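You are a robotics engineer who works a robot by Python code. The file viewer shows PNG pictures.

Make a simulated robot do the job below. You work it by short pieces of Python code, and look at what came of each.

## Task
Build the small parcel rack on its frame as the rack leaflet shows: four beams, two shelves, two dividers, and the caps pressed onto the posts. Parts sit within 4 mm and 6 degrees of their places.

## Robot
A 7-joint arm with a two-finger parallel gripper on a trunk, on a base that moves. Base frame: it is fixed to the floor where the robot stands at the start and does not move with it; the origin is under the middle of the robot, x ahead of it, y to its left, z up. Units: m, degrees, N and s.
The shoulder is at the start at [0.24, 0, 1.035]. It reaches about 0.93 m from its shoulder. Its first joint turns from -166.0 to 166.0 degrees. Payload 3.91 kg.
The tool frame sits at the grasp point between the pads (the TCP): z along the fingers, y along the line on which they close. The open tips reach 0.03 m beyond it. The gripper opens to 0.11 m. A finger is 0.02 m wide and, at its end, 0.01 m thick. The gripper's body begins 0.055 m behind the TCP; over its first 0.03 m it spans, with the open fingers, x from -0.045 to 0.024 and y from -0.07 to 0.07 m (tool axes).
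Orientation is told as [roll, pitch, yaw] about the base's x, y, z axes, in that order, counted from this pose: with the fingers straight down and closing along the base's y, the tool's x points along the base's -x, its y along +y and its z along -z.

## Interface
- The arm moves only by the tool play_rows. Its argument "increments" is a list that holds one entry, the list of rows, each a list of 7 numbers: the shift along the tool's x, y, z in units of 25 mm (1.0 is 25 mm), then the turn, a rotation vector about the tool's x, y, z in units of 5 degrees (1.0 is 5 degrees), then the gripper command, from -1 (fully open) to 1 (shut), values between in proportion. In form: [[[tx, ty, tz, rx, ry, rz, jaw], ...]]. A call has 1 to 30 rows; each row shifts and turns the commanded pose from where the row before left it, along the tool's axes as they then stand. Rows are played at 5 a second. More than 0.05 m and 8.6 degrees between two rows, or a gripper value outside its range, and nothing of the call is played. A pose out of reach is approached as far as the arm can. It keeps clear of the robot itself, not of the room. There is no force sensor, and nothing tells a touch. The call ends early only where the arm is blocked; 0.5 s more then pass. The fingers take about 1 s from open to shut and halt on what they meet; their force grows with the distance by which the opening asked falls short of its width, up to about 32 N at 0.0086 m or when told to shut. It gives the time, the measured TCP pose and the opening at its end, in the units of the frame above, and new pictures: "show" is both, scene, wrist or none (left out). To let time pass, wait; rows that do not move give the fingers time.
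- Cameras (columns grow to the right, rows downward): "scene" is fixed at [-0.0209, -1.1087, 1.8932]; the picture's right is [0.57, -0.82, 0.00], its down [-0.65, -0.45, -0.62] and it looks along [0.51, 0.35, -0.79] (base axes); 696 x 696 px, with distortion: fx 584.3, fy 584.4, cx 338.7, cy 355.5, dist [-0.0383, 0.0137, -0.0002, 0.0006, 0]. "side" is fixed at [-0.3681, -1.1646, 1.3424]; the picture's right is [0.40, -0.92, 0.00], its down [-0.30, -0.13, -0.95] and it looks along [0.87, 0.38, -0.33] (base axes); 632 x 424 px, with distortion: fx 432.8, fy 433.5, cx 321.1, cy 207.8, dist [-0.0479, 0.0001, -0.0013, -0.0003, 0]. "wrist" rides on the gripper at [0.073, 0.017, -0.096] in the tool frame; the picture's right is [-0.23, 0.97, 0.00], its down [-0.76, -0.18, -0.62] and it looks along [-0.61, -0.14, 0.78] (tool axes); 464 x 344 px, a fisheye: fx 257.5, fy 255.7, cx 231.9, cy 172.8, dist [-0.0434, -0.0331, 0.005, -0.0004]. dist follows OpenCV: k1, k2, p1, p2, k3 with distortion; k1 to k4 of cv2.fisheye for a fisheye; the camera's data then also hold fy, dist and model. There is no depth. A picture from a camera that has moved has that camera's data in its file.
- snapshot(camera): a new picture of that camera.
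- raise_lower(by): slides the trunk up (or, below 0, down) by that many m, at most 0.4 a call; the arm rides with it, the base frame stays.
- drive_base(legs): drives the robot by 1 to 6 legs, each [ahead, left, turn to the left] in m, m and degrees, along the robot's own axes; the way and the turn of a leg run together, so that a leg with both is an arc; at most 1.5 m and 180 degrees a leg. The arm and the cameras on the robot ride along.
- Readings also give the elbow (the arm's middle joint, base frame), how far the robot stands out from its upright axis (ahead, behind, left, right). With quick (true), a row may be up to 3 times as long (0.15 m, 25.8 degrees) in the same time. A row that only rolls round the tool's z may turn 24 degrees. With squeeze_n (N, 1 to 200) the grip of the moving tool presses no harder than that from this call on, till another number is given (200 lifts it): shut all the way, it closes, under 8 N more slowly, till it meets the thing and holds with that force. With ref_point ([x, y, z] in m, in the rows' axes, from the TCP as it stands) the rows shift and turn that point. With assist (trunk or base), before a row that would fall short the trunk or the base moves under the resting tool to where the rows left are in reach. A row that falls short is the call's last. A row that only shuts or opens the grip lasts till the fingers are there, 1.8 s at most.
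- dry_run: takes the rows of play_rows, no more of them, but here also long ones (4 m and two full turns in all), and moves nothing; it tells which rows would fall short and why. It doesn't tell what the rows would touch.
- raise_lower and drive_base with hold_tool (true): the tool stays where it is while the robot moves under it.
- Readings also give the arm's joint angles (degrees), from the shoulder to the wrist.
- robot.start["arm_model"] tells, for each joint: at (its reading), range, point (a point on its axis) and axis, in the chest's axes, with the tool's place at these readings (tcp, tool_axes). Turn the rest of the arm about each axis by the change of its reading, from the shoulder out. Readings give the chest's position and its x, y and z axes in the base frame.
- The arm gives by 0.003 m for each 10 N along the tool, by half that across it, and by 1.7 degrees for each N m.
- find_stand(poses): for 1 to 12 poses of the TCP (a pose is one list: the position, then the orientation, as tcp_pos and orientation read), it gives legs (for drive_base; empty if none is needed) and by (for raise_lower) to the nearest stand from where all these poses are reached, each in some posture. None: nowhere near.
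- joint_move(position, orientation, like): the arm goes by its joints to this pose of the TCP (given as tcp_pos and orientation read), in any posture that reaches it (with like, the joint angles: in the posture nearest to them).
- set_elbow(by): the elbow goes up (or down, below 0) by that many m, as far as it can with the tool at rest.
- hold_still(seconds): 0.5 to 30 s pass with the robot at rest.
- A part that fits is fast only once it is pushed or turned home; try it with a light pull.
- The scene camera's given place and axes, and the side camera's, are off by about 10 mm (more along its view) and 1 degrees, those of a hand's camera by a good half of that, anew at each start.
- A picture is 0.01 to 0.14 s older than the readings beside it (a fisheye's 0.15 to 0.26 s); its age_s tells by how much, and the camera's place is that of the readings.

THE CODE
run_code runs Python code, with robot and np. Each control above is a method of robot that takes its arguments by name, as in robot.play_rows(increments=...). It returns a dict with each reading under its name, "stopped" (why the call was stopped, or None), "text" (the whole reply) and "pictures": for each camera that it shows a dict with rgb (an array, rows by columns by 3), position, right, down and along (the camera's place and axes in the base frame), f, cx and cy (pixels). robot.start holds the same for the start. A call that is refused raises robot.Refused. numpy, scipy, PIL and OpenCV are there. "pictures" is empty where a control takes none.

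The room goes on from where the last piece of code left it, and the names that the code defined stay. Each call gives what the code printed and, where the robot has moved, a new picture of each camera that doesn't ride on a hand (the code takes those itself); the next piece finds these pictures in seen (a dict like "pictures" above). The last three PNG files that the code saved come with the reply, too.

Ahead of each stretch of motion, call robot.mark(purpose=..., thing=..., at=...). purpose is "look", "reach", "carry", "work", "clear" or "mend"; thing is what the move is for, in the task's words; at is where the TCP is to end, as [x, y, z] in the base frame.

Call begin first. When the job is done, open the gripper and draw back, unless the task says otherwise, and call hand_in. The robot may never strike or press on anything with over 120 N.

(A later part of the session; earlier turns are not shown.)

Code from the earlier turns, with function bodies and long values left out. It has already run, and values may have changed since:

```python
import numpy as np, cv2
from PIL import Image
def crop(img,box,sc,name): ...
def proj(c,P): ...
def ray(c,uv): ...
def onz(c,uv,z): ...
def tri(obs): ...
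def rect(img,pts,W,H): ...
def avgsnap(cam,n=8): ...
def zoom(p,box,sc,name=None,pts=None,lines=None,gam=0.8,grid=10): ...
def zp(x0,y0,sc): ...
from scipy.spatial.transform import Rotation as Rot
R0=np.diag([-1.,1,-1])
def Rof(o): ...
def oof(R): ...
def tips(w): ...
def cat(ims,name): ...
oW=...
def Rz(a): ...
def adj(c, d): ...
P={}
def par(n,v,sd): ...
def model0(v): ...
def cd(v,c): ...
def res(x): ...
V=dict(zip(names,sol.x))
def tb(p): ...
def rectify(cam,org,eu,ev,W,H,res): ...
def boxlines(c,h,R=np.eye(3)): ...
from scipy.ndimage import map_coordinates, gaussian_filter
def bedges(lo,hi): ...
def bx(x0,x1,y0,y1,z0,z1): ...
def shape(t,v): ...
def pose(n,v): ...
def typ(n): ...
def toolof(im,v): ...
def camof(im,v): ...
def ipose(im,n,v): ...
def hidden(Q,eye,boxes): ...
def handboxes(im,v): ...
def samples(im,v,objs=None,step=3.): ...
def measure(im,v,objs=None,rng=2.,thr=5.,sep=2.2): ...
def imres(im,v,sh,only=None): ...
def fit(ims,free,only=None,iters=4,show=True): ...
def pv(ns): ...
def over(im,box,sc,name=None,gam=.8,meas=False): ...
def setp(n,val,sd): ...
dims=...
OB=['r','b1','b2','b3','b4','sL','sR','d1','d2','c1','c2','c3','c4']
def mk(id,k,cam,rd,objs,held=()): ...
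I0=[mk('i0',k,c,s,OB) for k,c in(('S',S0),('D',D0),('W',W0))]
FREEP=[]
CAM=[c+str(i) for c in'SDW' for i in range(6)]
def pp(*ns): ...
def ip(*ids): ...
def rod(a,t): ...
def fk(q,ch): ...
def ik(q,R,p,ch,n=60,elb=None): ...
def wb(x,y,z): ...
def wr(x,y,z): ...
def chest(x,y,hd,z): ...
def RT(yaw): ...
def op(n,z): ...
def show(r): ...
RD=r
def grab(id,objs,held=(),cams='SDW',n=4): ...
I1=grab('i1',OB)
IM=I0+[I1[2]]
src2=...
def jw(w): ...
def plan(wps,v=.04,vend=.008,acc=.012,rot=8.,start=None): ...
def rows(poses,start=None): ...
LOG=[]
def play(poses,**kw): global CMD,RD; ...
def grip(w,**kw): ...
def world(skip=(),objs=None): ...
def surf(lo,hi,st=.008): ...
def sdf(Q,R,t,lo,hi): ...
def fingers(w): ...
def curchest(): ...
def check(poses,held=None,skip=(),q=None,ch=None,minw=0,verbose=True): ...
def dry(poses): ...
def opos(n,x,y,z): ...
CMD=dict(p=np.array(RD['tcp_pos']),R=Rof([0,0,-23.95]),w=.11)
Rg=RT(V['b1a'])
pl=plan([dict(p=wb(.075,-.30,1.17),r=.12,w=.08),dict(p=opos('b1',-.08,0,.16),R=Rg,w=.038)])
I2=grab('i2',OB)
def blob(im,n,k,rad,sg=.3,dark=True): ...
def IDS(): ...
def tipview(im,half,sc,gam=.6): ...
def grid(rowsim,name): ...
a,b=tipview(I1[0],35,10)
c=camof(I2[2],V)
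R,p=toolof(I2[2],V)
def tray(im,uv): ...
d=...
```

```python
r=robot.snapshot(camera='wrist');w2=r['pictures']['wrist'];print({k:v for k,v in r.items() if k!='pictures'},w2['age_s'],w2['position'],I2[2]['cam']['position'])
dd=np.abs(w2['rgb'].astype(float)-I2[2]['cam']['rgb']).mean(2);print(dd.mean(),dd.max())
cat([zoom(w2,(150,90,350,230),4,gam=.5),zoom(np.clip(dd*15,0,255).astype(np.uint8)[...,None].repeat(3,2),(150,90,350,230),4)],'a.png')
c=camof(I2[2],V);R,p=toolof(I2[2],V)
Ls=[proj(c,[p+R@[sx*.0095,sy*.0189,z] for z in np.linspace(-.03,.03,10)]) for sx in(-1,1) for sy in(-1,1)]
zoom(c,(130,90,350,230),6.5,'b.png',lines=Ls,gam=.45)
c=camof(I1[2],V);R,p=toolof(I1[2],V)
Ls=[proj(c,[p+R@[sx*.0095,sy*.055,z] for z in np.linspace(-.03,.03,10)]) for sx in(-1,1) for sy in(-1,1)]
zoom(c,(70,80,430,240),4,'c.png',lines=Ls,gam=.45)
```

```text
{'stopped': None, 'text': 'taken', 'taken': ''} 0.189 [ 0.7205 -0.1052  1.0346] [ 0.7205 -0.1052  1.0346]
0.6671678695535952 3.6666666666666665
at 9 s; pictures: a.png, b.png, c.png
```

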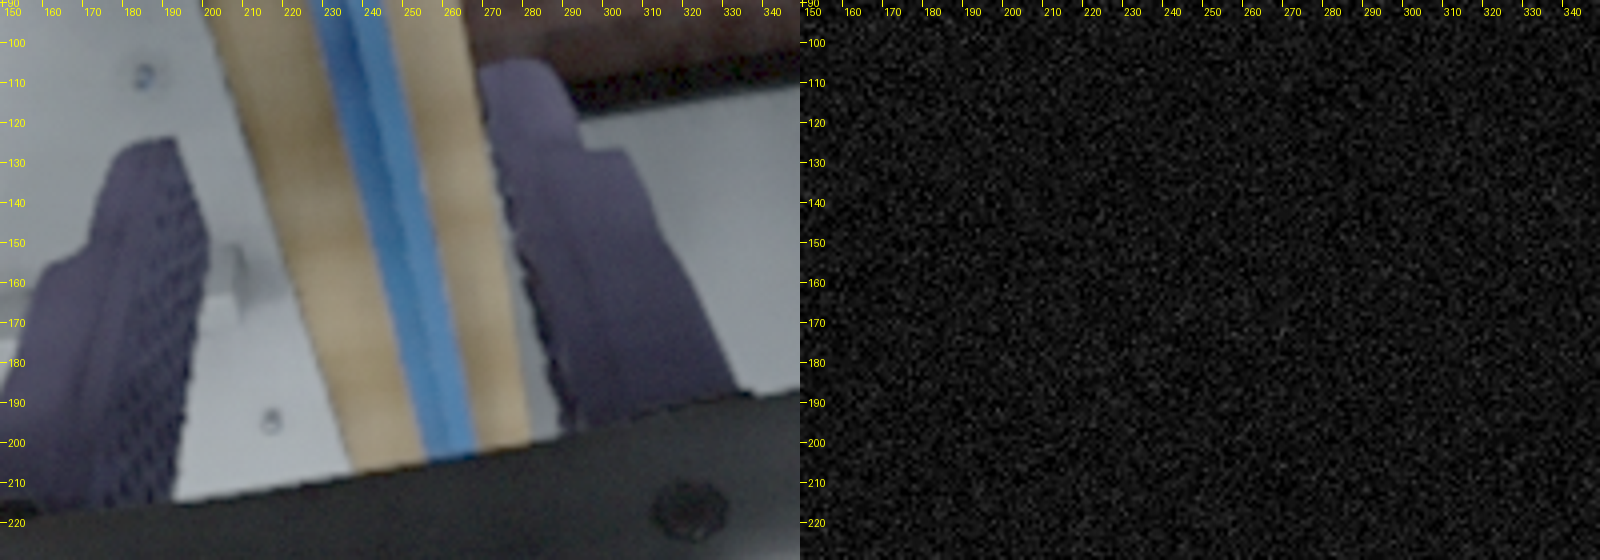

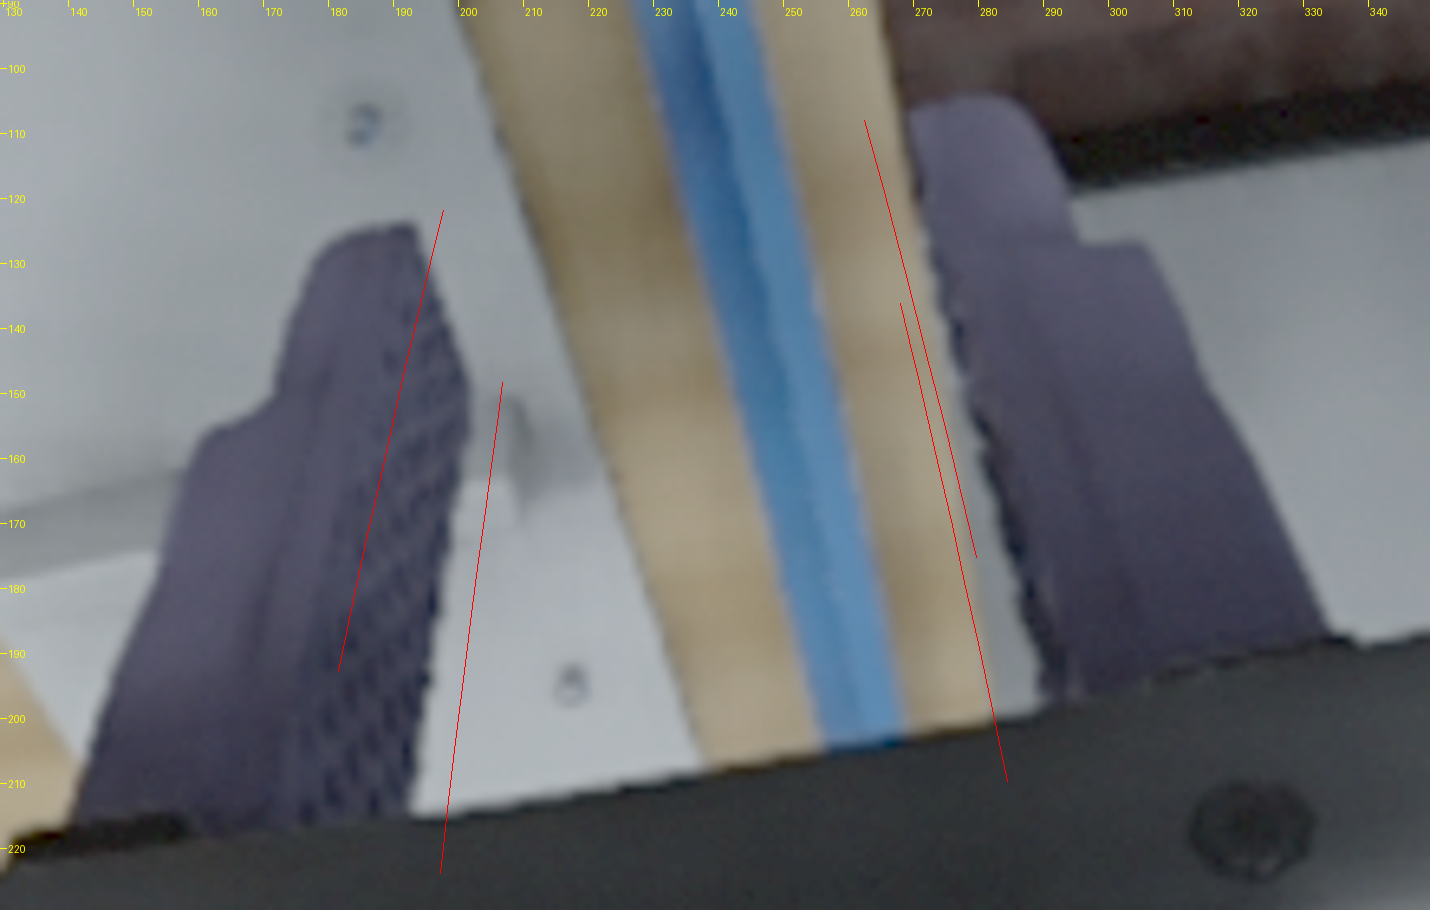

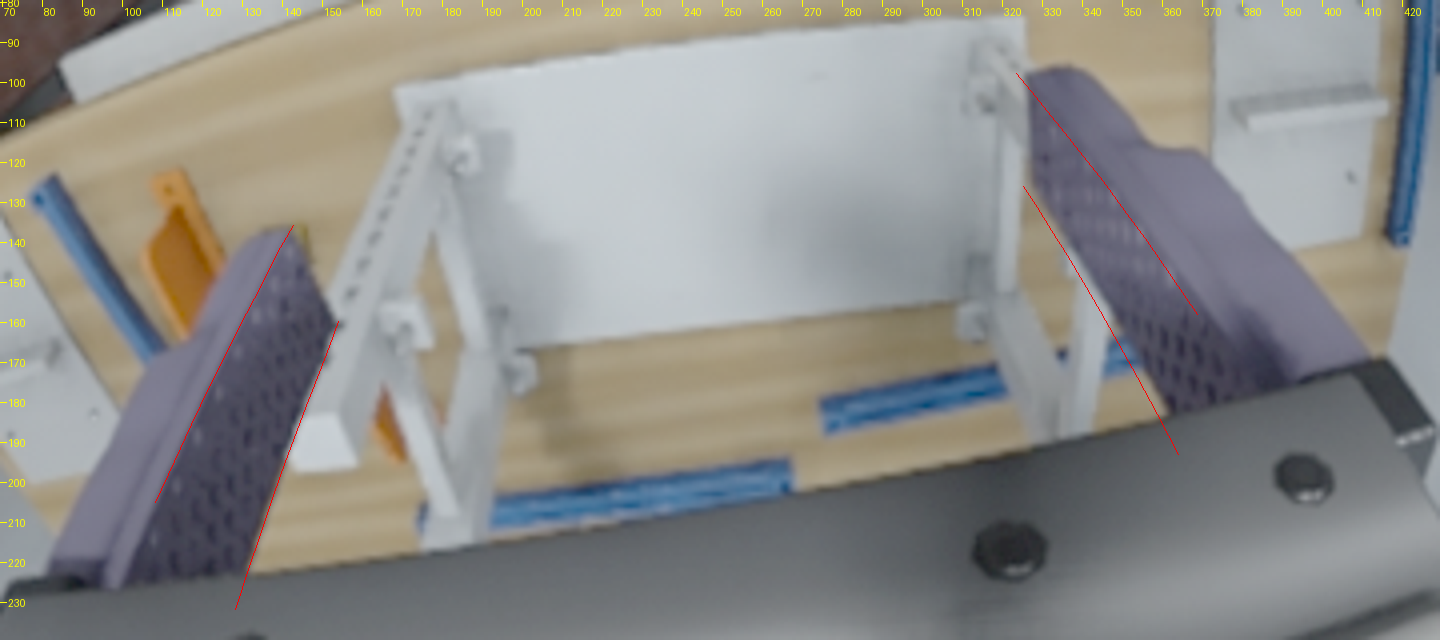

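```python
r=robot.hold_still(seconds=.5);show(r)
w2=avgsnap('wrist',4);print(w2['position'])
dd=np.abs(w2['rgb'].astype(float)-I2[2]['cam']['rgb']).mean(2);print(dd.mean(),dd.max())
cat([zoom(w2,(150,10,350,230),4,gam=.5),zoom(np.clip(dd*15,0,255).astype(np.uint8)[...,None].repeat(3,2),(150,10,350,230),4)],'a.png')
```

```text
{'stopped': None, 't': 9.5, 'tcp_pos': [0.7804, -0.1506, 0.9381], 'orientation': [-0.1, 0.0, -23.6], 'grip_width': 0.0378, 'joint angles': [-106.0, 85.1, 91.5, 137.5, 94.3, 92.5, 148.3], 'elbow': [0.5475, 0.1259, 1.13], 'chest position': [0.3723, -0.1853, 1.161], 'robot x, y, heading': [0.2458, -0.1324, -24.0], 'trunk travel left (down, up)': [-0.675, 0.007]}
[ 0.7205 -0.1052  1.0346]
2.034651914595028 117.33333333333333
at 9 s; pictures: scene, side, a.png
```

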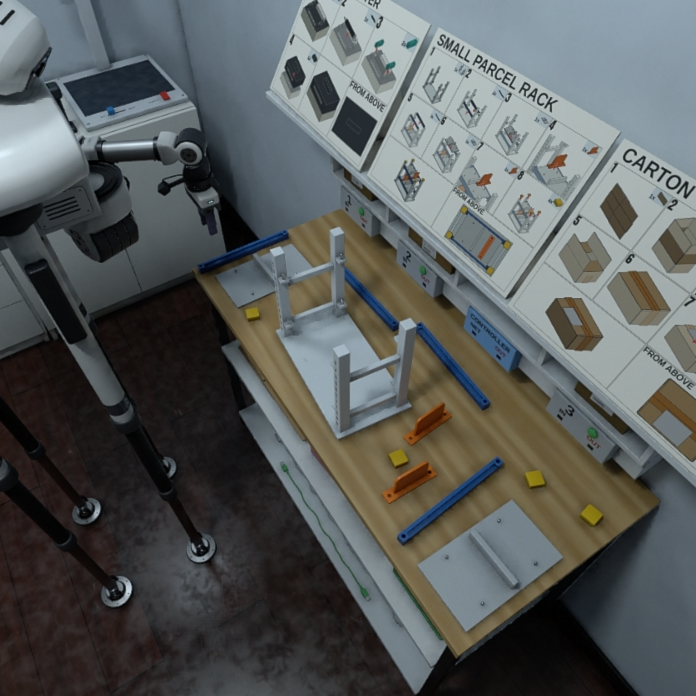

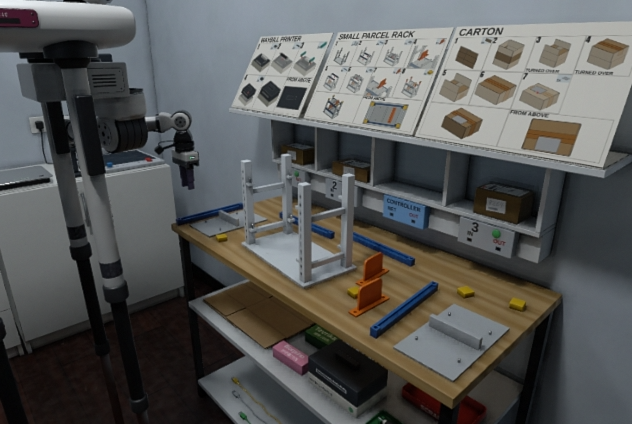

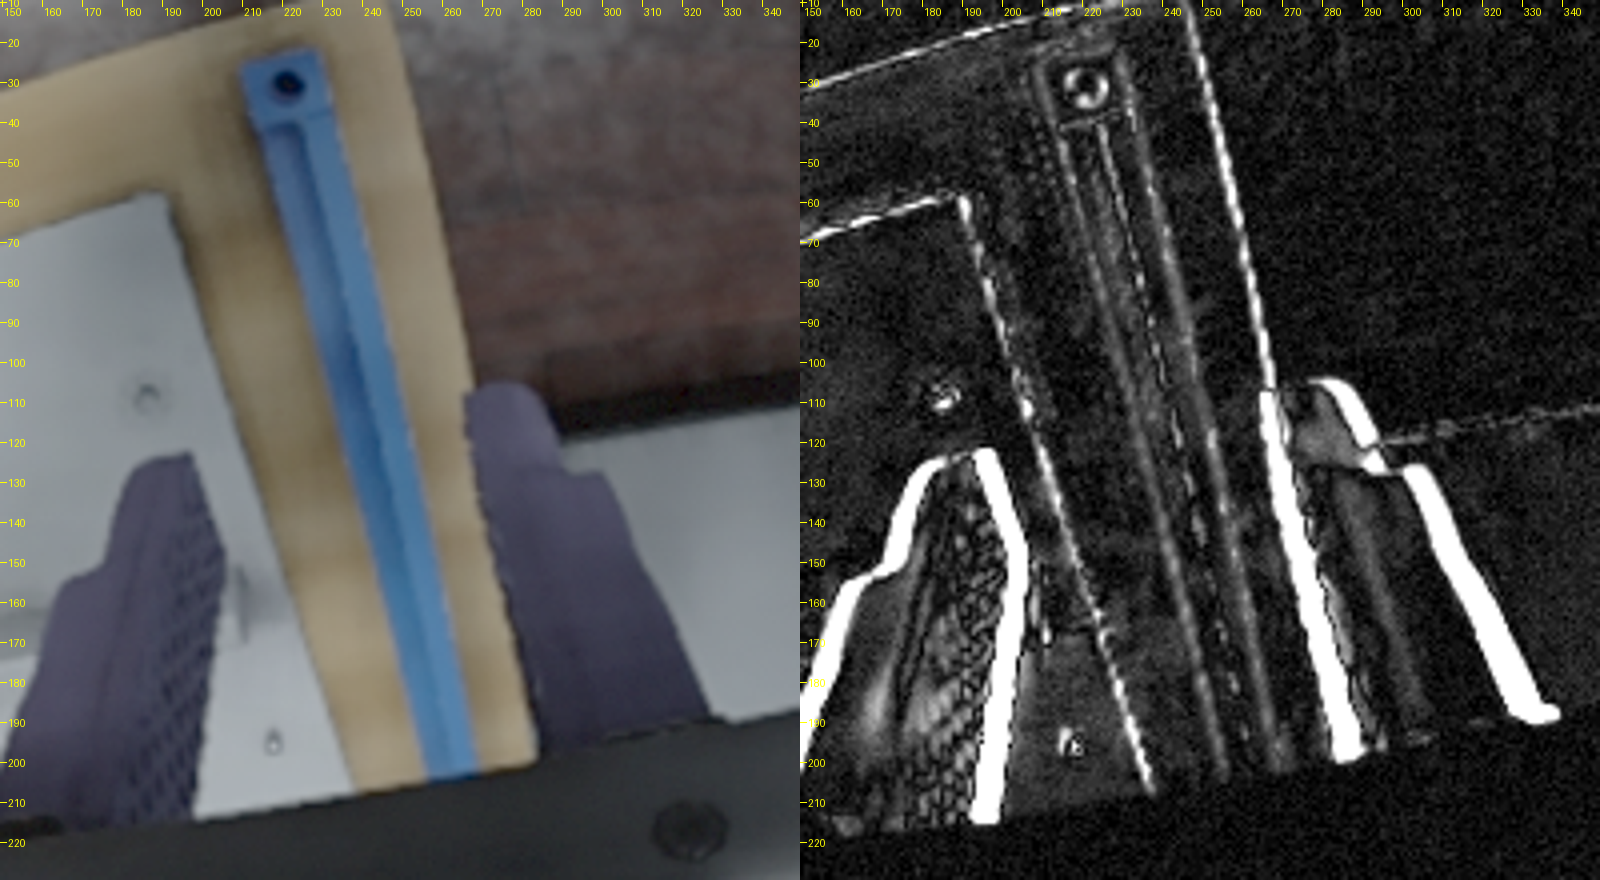

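```python
src2=src2.replace("w=float(np.interp(s,S,[w['w'] for w in W]))","w=W[int(np.clip(np.searchsorted(S,s-1e-9),1,n))]['w']")
_log=LOG;exec(src2);LOG=_log
I2[2]['cam']=w2;I2[2].pop('lin');I2[2]['pts']={}
for n in ip('i1'): P[n][1]=.001 if int(n[-1])<3 else .13
for im in I0:
    for key in [k for k in im['pts'] if k[0]=='tool']:
        uv,sg=im['pts'].pop(key);x,y,z=key[1]
        im['pts'][('tool',(x*.95,y+np.sign(y)*.0009,z))]=(uv,.8 if im['k']=='W' else 1.2)
Za=zp(182,193,14);Zb=zp(162,154,14)
I2[0]['pts'][('tool',(.0095,.0198,.03))]=(Za(297,452),.6)
I2[1]['pts'][('tool',(.0095,.0198,.03))]=(Zb(292,458),.6)
I2[1]['pts'][('tool',(0,-.024,.03))]=(Zb(412,495),.6)
Zb=zp(189,87,10)
I1[1]['pts'][('tool',(-.0095,.0559,.03))]=(Zb(287,455),.6)
I1[1]['pts'][('tool',(0,-.06,.03))]=(Zb(507,521),.6)
IM+=[I2[0],I2[1],I1[1]]
def refit(extra=()):
    ob=sorted({n for im in IM for n in im['objs']})
    fit(IM,CAM+list(dims)+['zt']+[n for n in pp(*ob)]+ip(*IDS())+FREEP+list(extra))
for rng in(2,1.25):
    measure(I2[2],V,rng=rng);refit()
pv(CAM);pv(['zt']+pp('r','b1','b2','sL'));pv(ip('i1','i2'))
def here(im):
    R,p=toolof(im,V);return R,p
def sync(im):
    # take the fitted pose of the hand as the commanded pose, so that further rows are relative to where it truly is
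    R,p=toolof(im,V);print('sync',((p-CMD['p'])*1000).round(1),np.degrees(Rot.from_matrix(R@CMD['R'].T).as_rotvec()).round(2));CMD['p']=p;CMD['R']=R
sync(I2[2])
Rg=RT(V['b1a'])
pl=plan([dict(p=opos('b1',0,0,.08),R=Rg,r=.04),dict(p=opos('b1',0,0,.0335),v=.02)],vend=.005);q=check(pl)
play(pl)
def grab(id,objs,held=(),cams='SDW',n=4,wait=True):
    global RD
    if wait: RD=robot.hold_still(seconds=.5)
    o=[]
    for k in cams:
        im=mk(id,k,avgsnap({'S':'scene','D':'side','W':'wrist'}[k],n),RD,objs,held);o.append(im)
        if k=='W':
            c=im['cam'];print('mount',(im['R'].T@(c['position']-im['p'])).round(4),(im['R'].T@c['right']).round(4),(im['R'].T@c['along']).round(4))
    for n_ in ip(id): P[n_][1]=.0007 if int(n_[-1])<3 else .1
    return o
I3=grab('i3',OB,wait=False)
over(I3[2],(0,0,464,260),3.2,'a.png',gam=.6)
a,b=tipview(I3[0],25,14);c,d=tipview(I3[1],25,14);grid([[a,b],[c,d]],'b.png')
```

```text
n 3376 rms 0.4
n 3376 rms 0.4
S0 0.0032±0.0020, S1 0.0005±0.0012, S2 0.0223±0.0015, S3 0.3328±0.0434, S4 -0.2673±0.0732, S5 0.7372±0.0861, D0 0.0030±0.0024, D1 -0.0026±0.0011, D2 -0.0029±0.0017, D3 -0.3889±0.0444, D4 0.1034±0.1043, D5 -0.1750±0.0476, W0 -0.0022±0.0004, W1 0.0047±0.0004, W2 -0.0018±0.0005, W3 -0.0720±0.0803, W4 0.1445±0.0897, W5 0.2246±0.0982
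zt 0.7797±0.0008, rx 0.6710±0.0008, ry -0.6302±0.0007, ra -29.1809±0.1062, b1x 0.8542±0.0008, b1y -0.1834±0.0008, b1a -23.7542±0.1551, b2x 0.8996±0.0010, b2y -0.5519±0.0010, b2a -113.2054±0.2278, sLx 0.8217±0.0007, sLy -0.2862±0.0007, sLa -23.2889±0.1480
i1_0 -0.0002±0.0007, i1_1 0.0001±0.0006, i1_2 0.0008±0.0006, i1_3 0.0393±0.0733, i1_4 0.0036±0.0820, i1_5 0.0588±0.0694, i2_0 -0.0001±0.0006, i2_1 -0.0001±0.0006, i2_2 -0.0006±0.0005, i2_3 -0.0136±0.0725, i2_4 0.0289±0.0866, i2_5 -0.0176±0.0685
sync [-1.5  0.  -0.8] [-0.11  0.07  0.18]
rows 7 ik err 0.0000 q end [-93.  77. 106. 121. 110.  84. 149.] min [-104.   77.   93.  121.   96.   84.  148.] max [-93.  84. 106. 136. 110.  92. 149.] elbow [-0.18  0.13  1.07]
  clear mm: fingers-bench 3@6, fingers-sL 8@6, fingers-b1 10@5
rows 7 t 11.3 stopped None tcp [0.8553, -0.1842, 0.8141] [-0.2, 0.0, -23.6] w 0.0378 | err mm [ 1.1 -0.8  0.9] deg [-0.18  0.08  0.15] | q [-92.8, 76.6, 105.3, 120.3, 109.2, 84.0, 149.5] elbow(bench) [-0.175  0.127  1.07 ] chest z 1.1614
mount [ 0.0741  0.0181 -0.098 ] [-0.2282  0.9736 -0.0018] [-0.6058 -0.1404  0.7831]
i3 S (np.int64(218), np.int64(219), np.int64(268), np.int64(269))
i3 D (np.int64(186), np.int64(182), np.int64(236), np.int64(232))
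at 11 s; pictures: scene, side, a.png, b.png
```

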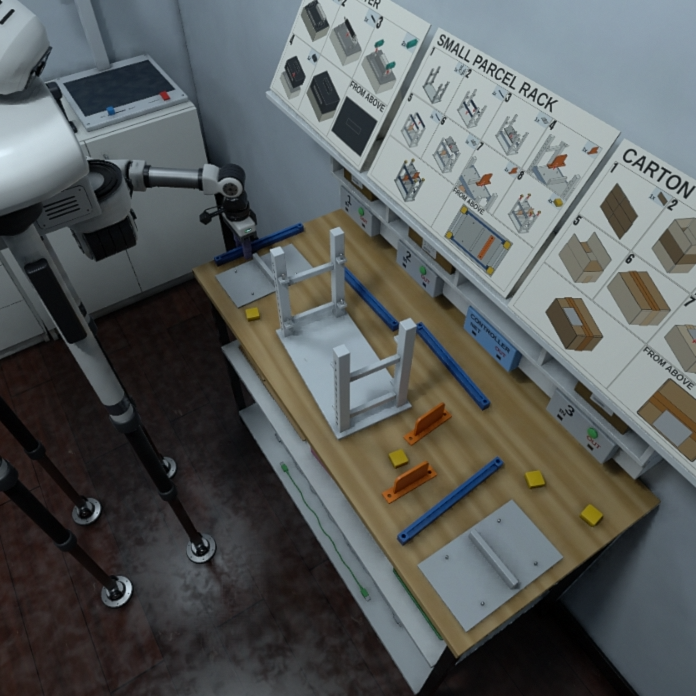

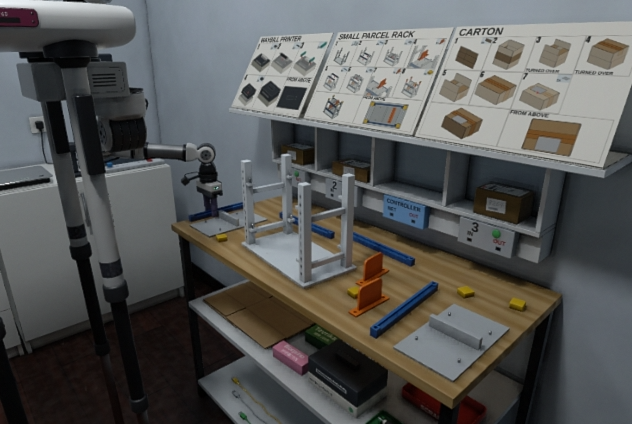

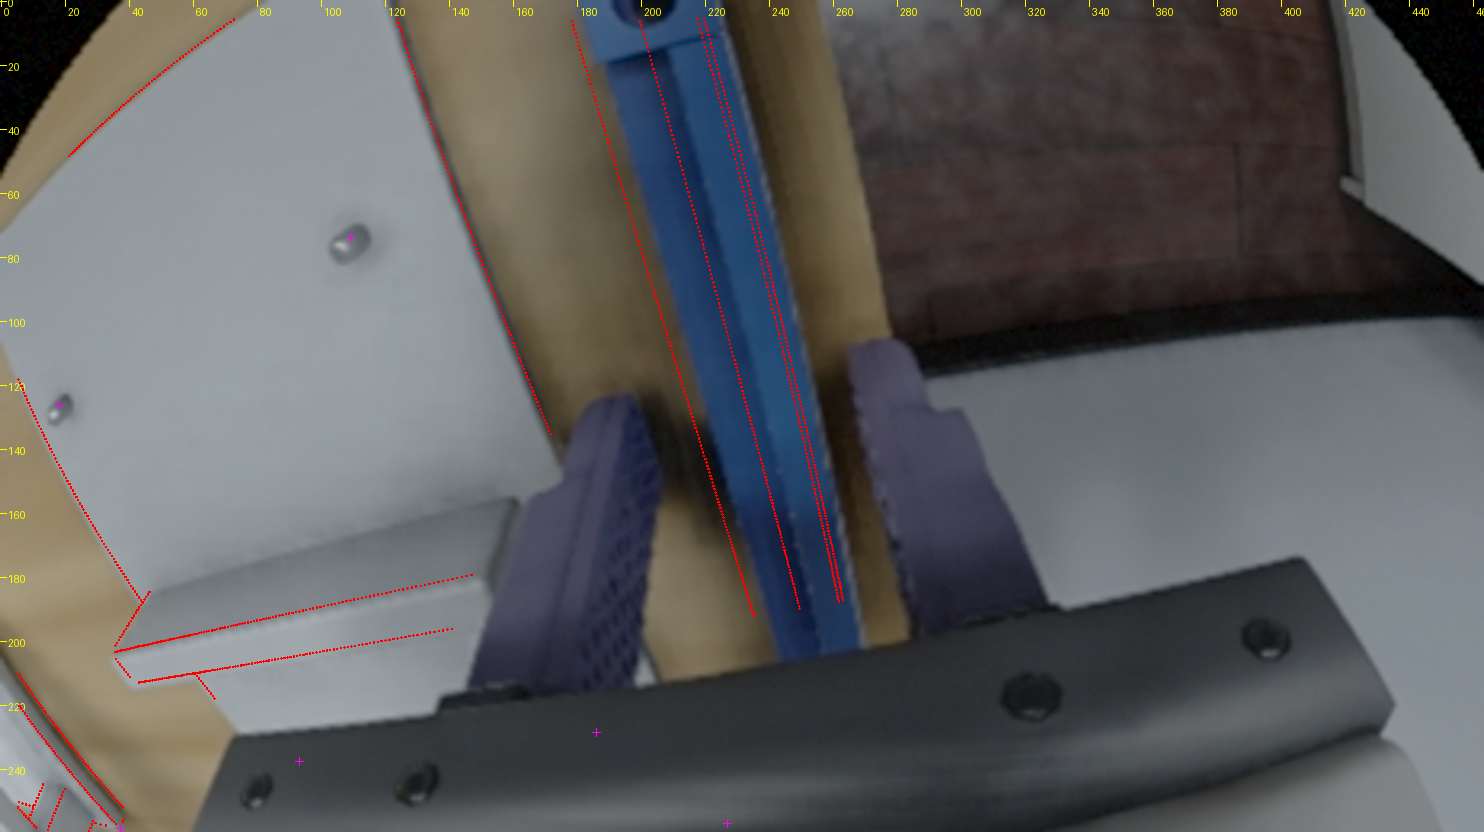

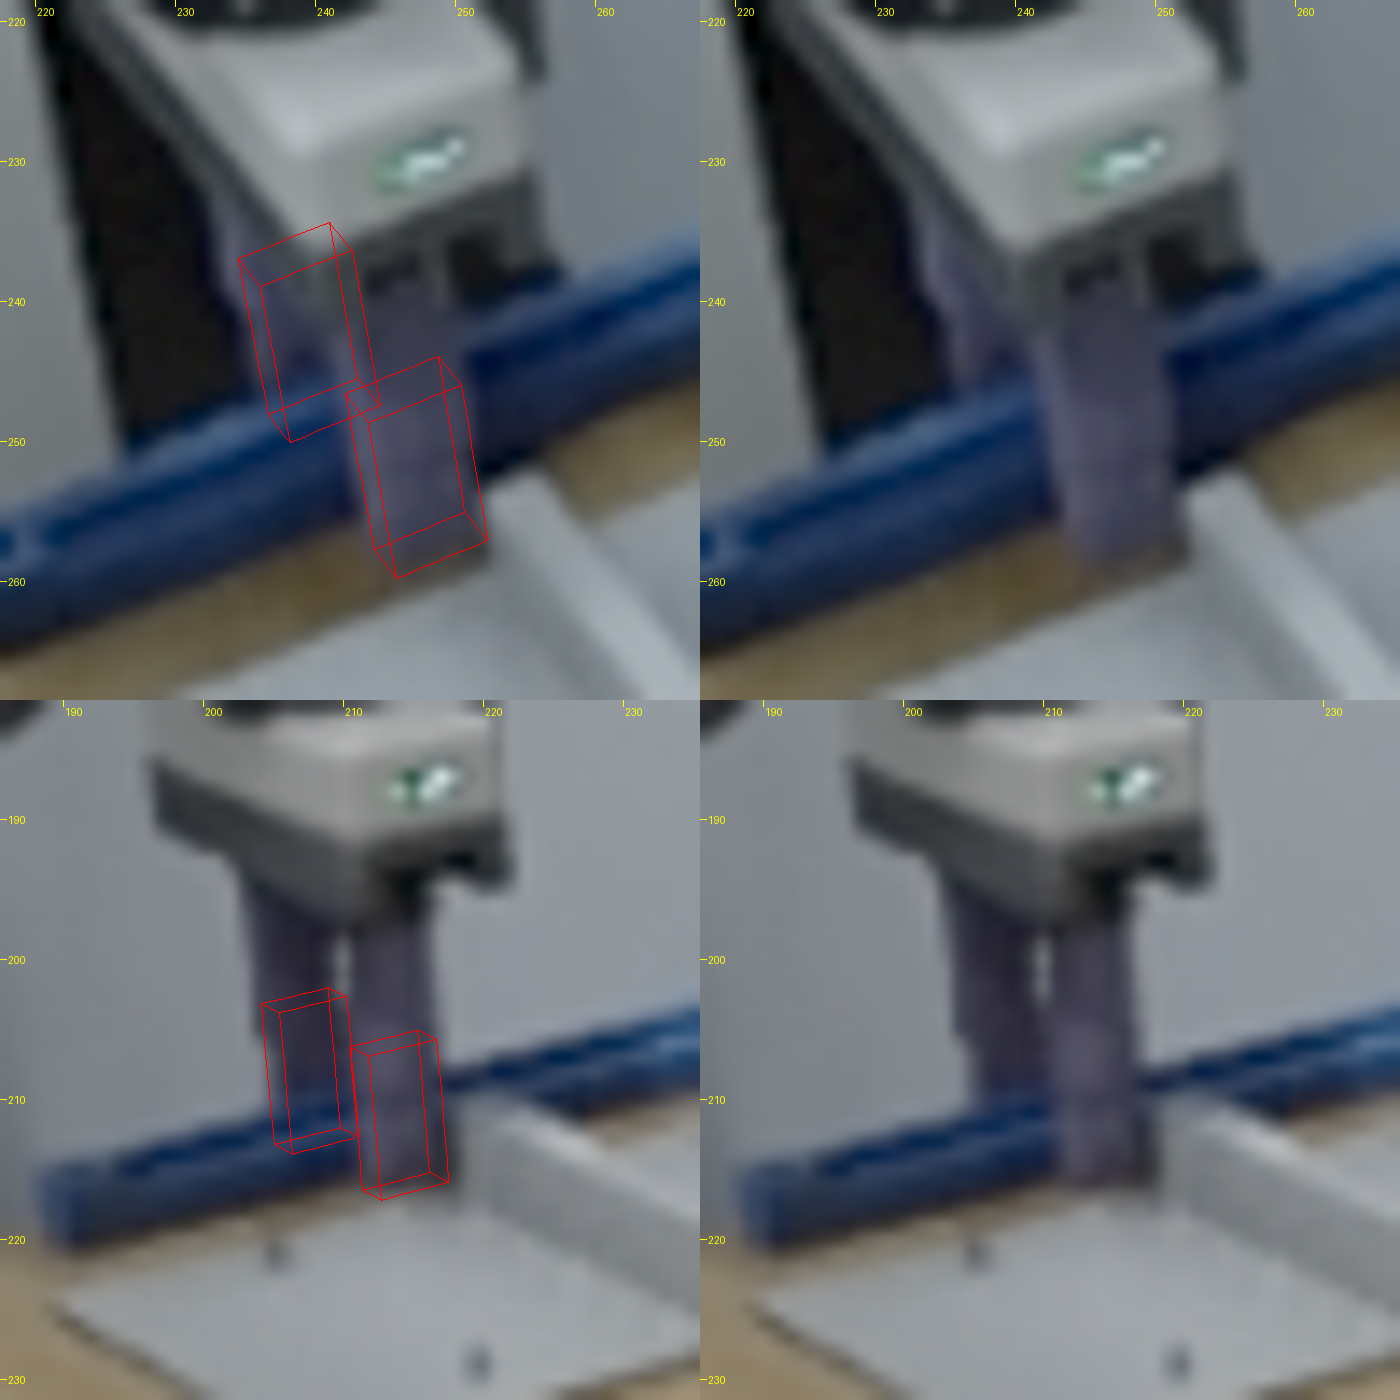

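```python
def clone(old,new,sd=100):
    for a in'xya': setp(new+a,V[old+a],sd)
clone('b1','b1m');d=Rz(V['b1a'])@[.05,.004,0];V['b1mx']+=d[0];V['b1my']+=d[1]
OB=[('b1m' if n=='b1' else n) for n in OB]
I3=grab('i3',OB)
for rng in(4,3,2,1.25):
    for im in I3: measure(im,V,rng=rng)
    fit(I3,pp('b1m')+ip('i3'))
pv(pp('b1m')+ip('i3'));print((Rz(V['b1a']).T@[V['b1mx']-V['b1x'],V['b1my']-V['b1y'],0]).round(4))
over(I3[2],(0,0,464,260),3.2,'a.png',gam=.6)
over(I3[0],(190,210,420,400),6,'b.png')
dd=np.abs(I3[0]['cam']['rgb'].astype(float)-I2[0]['cam']['rgb']).mean(2)
zoom(np.clip(dd*8,0,255).astype(np.uint8)[...,None].repeat(3,2),(150,150,696,696),2,'c.png',grid=50)
```

```text
mount [ 0.0741  0.0183 -0.0979] [-2.278e-01  9.737e-01 -4.000e-04] [-0.6061 -0.1413  0.7827]
n 2245 rms 1.3
n 2202 rms 1.02
n 2151 rms 0.5
n 2216 rms 0.39
b1mx 0.9025±0.0002, b1my -0.2011±0.0002, b1ma -23.8482±0.1157, i3_0 -0.0004±0.0001, i3_1 0.0008±0.0001, i3_2 -0.0008±0.0002, i3_3 -0.1321±0.0428, i3_4 0.0248±0.0870, i3_5 -0.0422±0.0395
[0.0513 0.0033 0.    ]
at 12 s; pictures: scene, side, a.png, b.png, c.png
```

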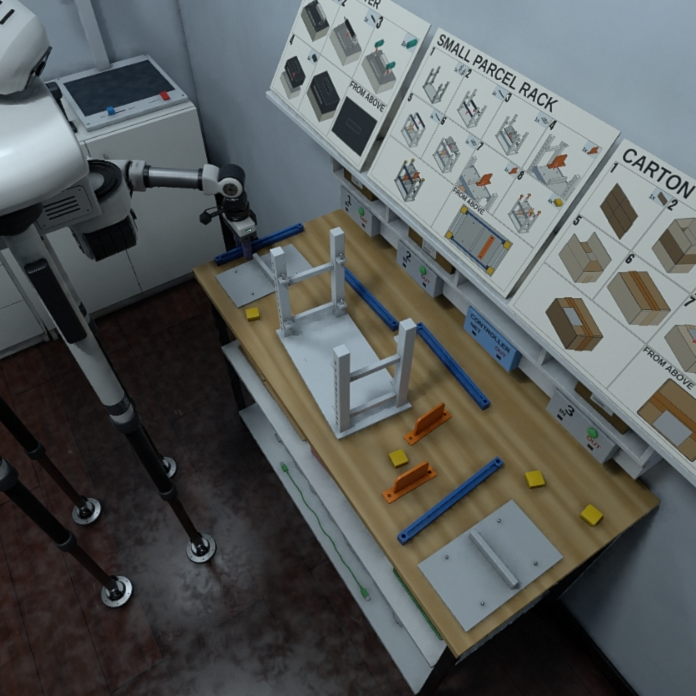

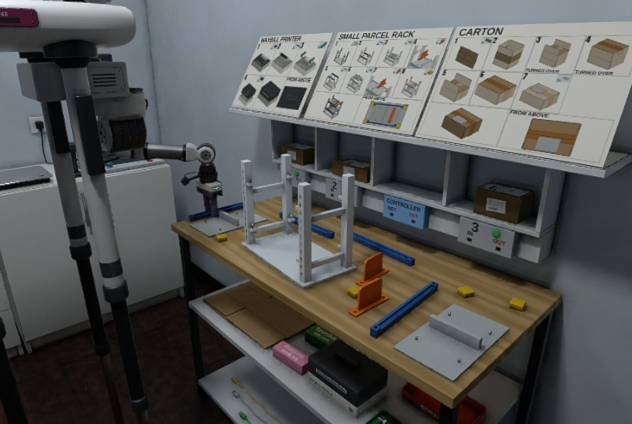

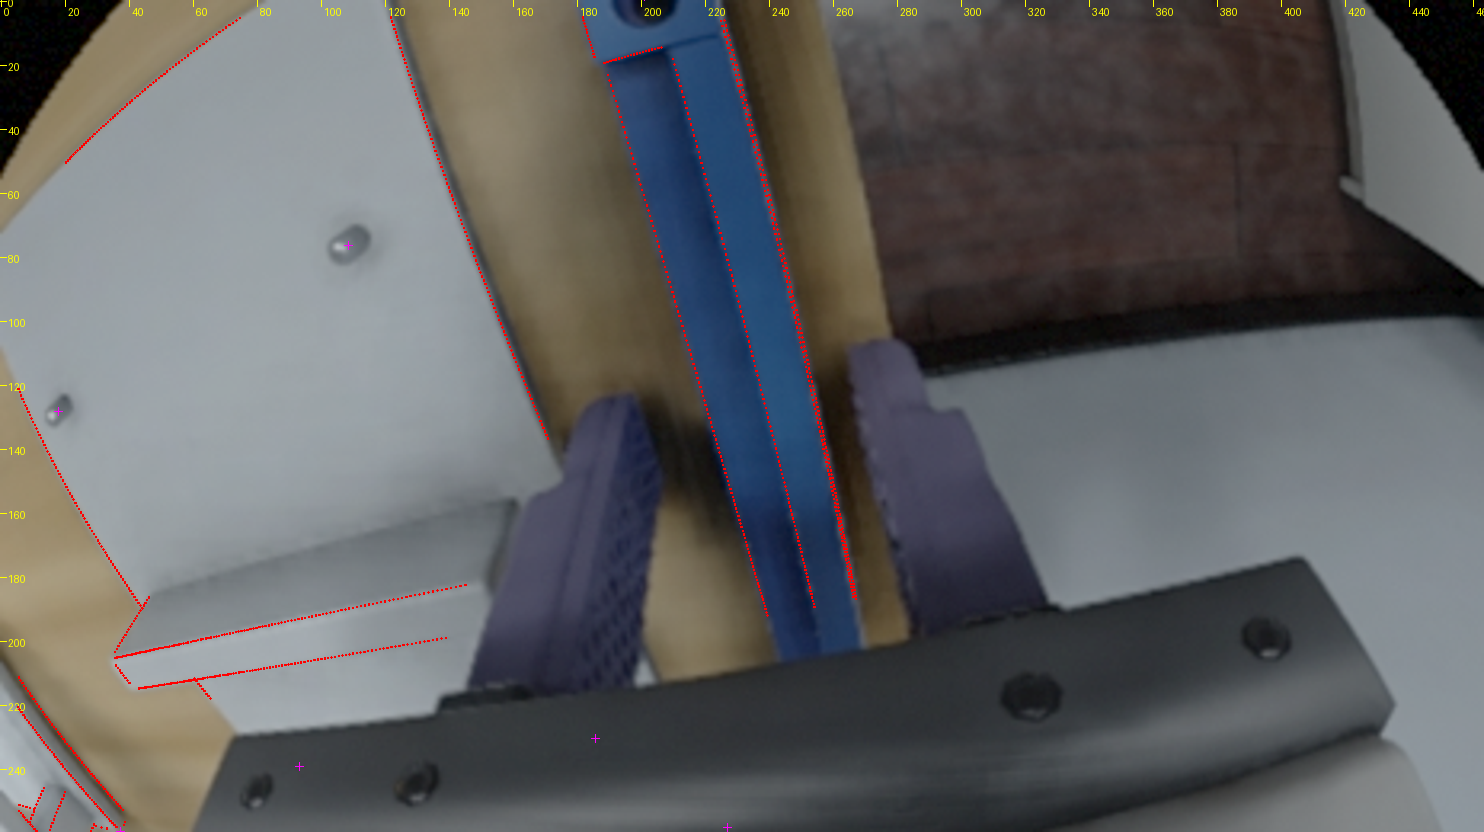

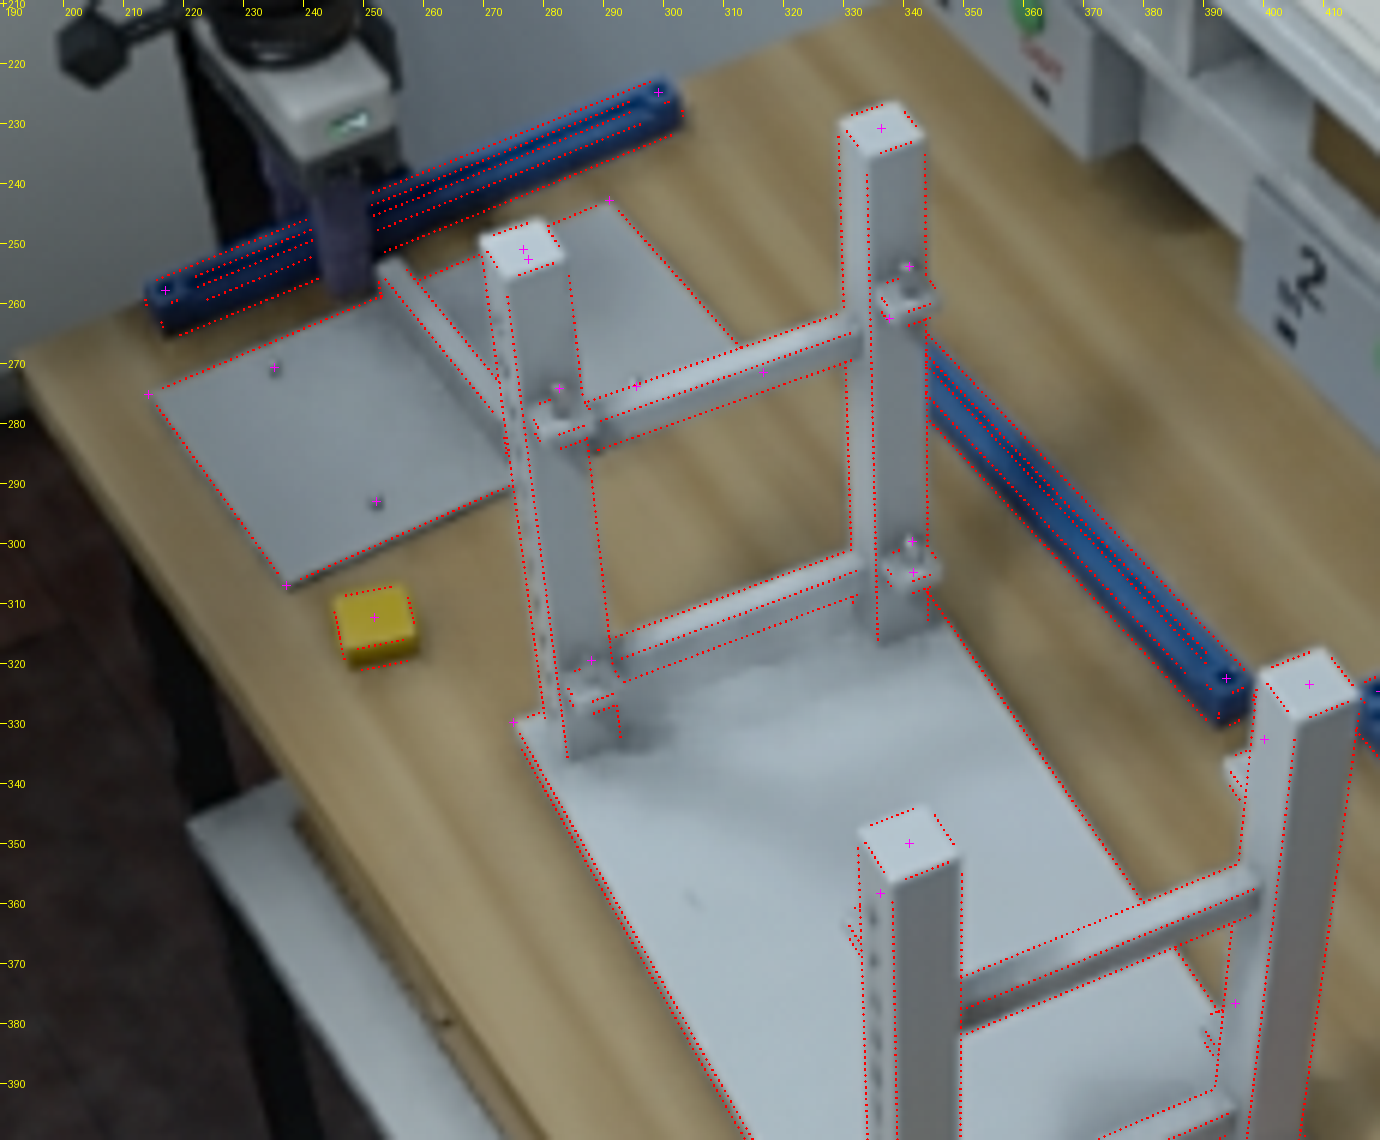

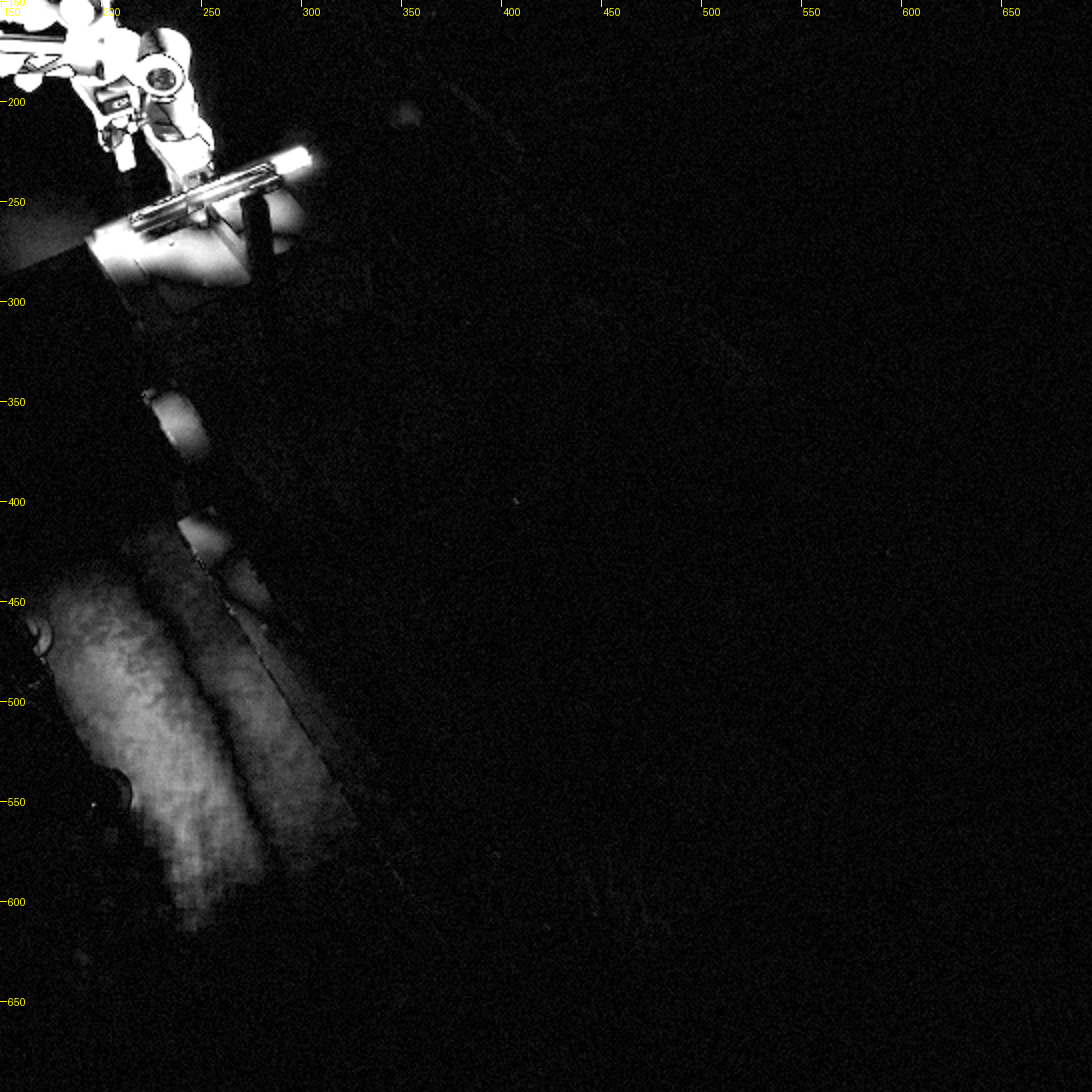

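```python
IM.append(I3[2]);refit();pv(CAM);pv(['zt']+pp('r','b1m'))
fit(I3,pp('b1m'));pv(pp('b1m'))
sync(I3[2])
robot.mark(purpose='mend',thing='left beam',at=opos('b1m',0,0,.0335).round(4).tolist())
pl=plan([dict(p=opos('b1m',0,0,.0335),R=RT(V['b1ma']),v=.02)],vend=.005);q=check(pl)
play(pl)
robot.mark(purpose='reach',thing='left beam',at=opos('b1m',0,0,.0335).round(4).tolist())
grip(0)
def hold(old,new,im):
    # pose of the part in the hand frame (x ahead of the hand camera, z up when the fingers point down)
    R,t=pose(old,V);Rh,ph=toolof(im,V);Rh=Rh@R0;R=Rh.T@R;t=Rh.T@(t-ph);e=Rot.from_matrix(R).as_euler('xyz',degrees=True)
    for a,x,sd in zip('xyzrpa',list(t)+list(e),(.005,.002,.003,1,1.5,1.5)): setp(new+a,x,sd)
OB=[('b1h' if n=='b1m' else n) for n in OB]
I4=grab('i4',OB,held=('b1h',));hold('b1m','b1h',I4[2])
for rng in(2.5,1.25):
    for im in I4: measure(im,V,rng=rng)
    fit(I4,pp('b1h')+ip('i4'))
pv(pp('b1h')+ip('i4'))
over(I4[2],(0,0,464,260),3.2,'a.png',gam=.6)
over(I4[0],(200,200,320,290),10,'b.png')
```

```text
n 3692 rms 0.4
S0 0.0027±0.0019, S1 0.0006±0.0011, S2 0.0220±0.0015, S3 0.3381±0.0427, S4 -0.2332±0.0654, S5 0.7498±0.0760, D0 0.0026±0.0023, D1 -0.0028±0.0011, D2 -0.0033±0.0017, D3 -0.3877±0.0442, D4 0.1322±0.0927, D5 -0.1712±0.0442, W0 -0.0021±0.0004, W1 0.0046±0.0003, W2 -0.0018±0.0005, W3 -0.1069±0.0711, W4 0.0920±0.0801, W5 0.2378±0.0878
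zt 0.7800±0.0007, rx 0.6709±0.0008, ry -0.6304±0.0006, ra -29.2043±0.0935, b1mx 0.9028±0.0008, b1my -0.2014±0.0007, b1ma -23.8863±0.1825
n 2216 rms 0.37
b1mx 0.9028±0.0001, b1my -0.2014±0.0002, b1ma -23.8505±0.1088
sync [ 0.6 -0.5  0.1] [-0.16  0.06  0.13]
rows 4 ik err 0.0000 q end [-85.  76. 102. 112. 108.  84. 151.] min [-91.  76. 102. 112. 108.  84. 150.] max [-85.  76. 105. 118. 109.  84. 151.] elbow [-0.13  0.12  1.07]
  clear mm: fingers-bench 3@0, fingers-b1m 7@0, fingers-sL 9@0
rows 4 t 12.9 stopped None tcp [0.9023, -0.2016, 0.8137] [0.2, -0.1, -24.1] w 0.0378 | err mm [-0.5 -0.2  0.2] deg [ 0.14 -0.17 -0.25] | q [-85.0, 77.3, 102.1, 112.2, 106.6, 84.0, 150.8] elbow(bench) [-0.129  0.122  1.07 ] chest z 1.1542
rows 1 t 13.6 stopped None tcp [0.9024, -0.2016, 0.8137] [0.2, -0.1, -24.1] w 0.0177 | err mm [-0.4 -0.2  0.2] deg [ 0.14 -0.17 -0.25] | q [-85.0, 77.3, 102.1, 112.2, 106.6, 84.0, 150.8] elbow(bench) [-0.129  0.122  1.07 ] chest z 1.1541
mount [ 0.0733  0.0184 -0.0977] [-0.226   0.9741  0.0011] [-0.6077 -0.142   0.7814]
n 2220 rms 0.83
n 2249 rms 0.39
b1hx -0.0011±0.0007, b1hy 0.0001±0.0002, b1ha 0.1652±0.1650, b1hz -0.0340±0.0005, b1hr -0.6936±0.5240, b1hp -0.0541±0.2388, i4_0 0.0008±0.0001, i4_1 -0.0005±0.0002, i4_2 0.0002±0.0003, i4_3 0.0119±0.0497, i4_4 0.0886±0.0875, i4_5 -0.0523±0.0420
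at 14 s; pictures: scene, side, a.png, b.png
```

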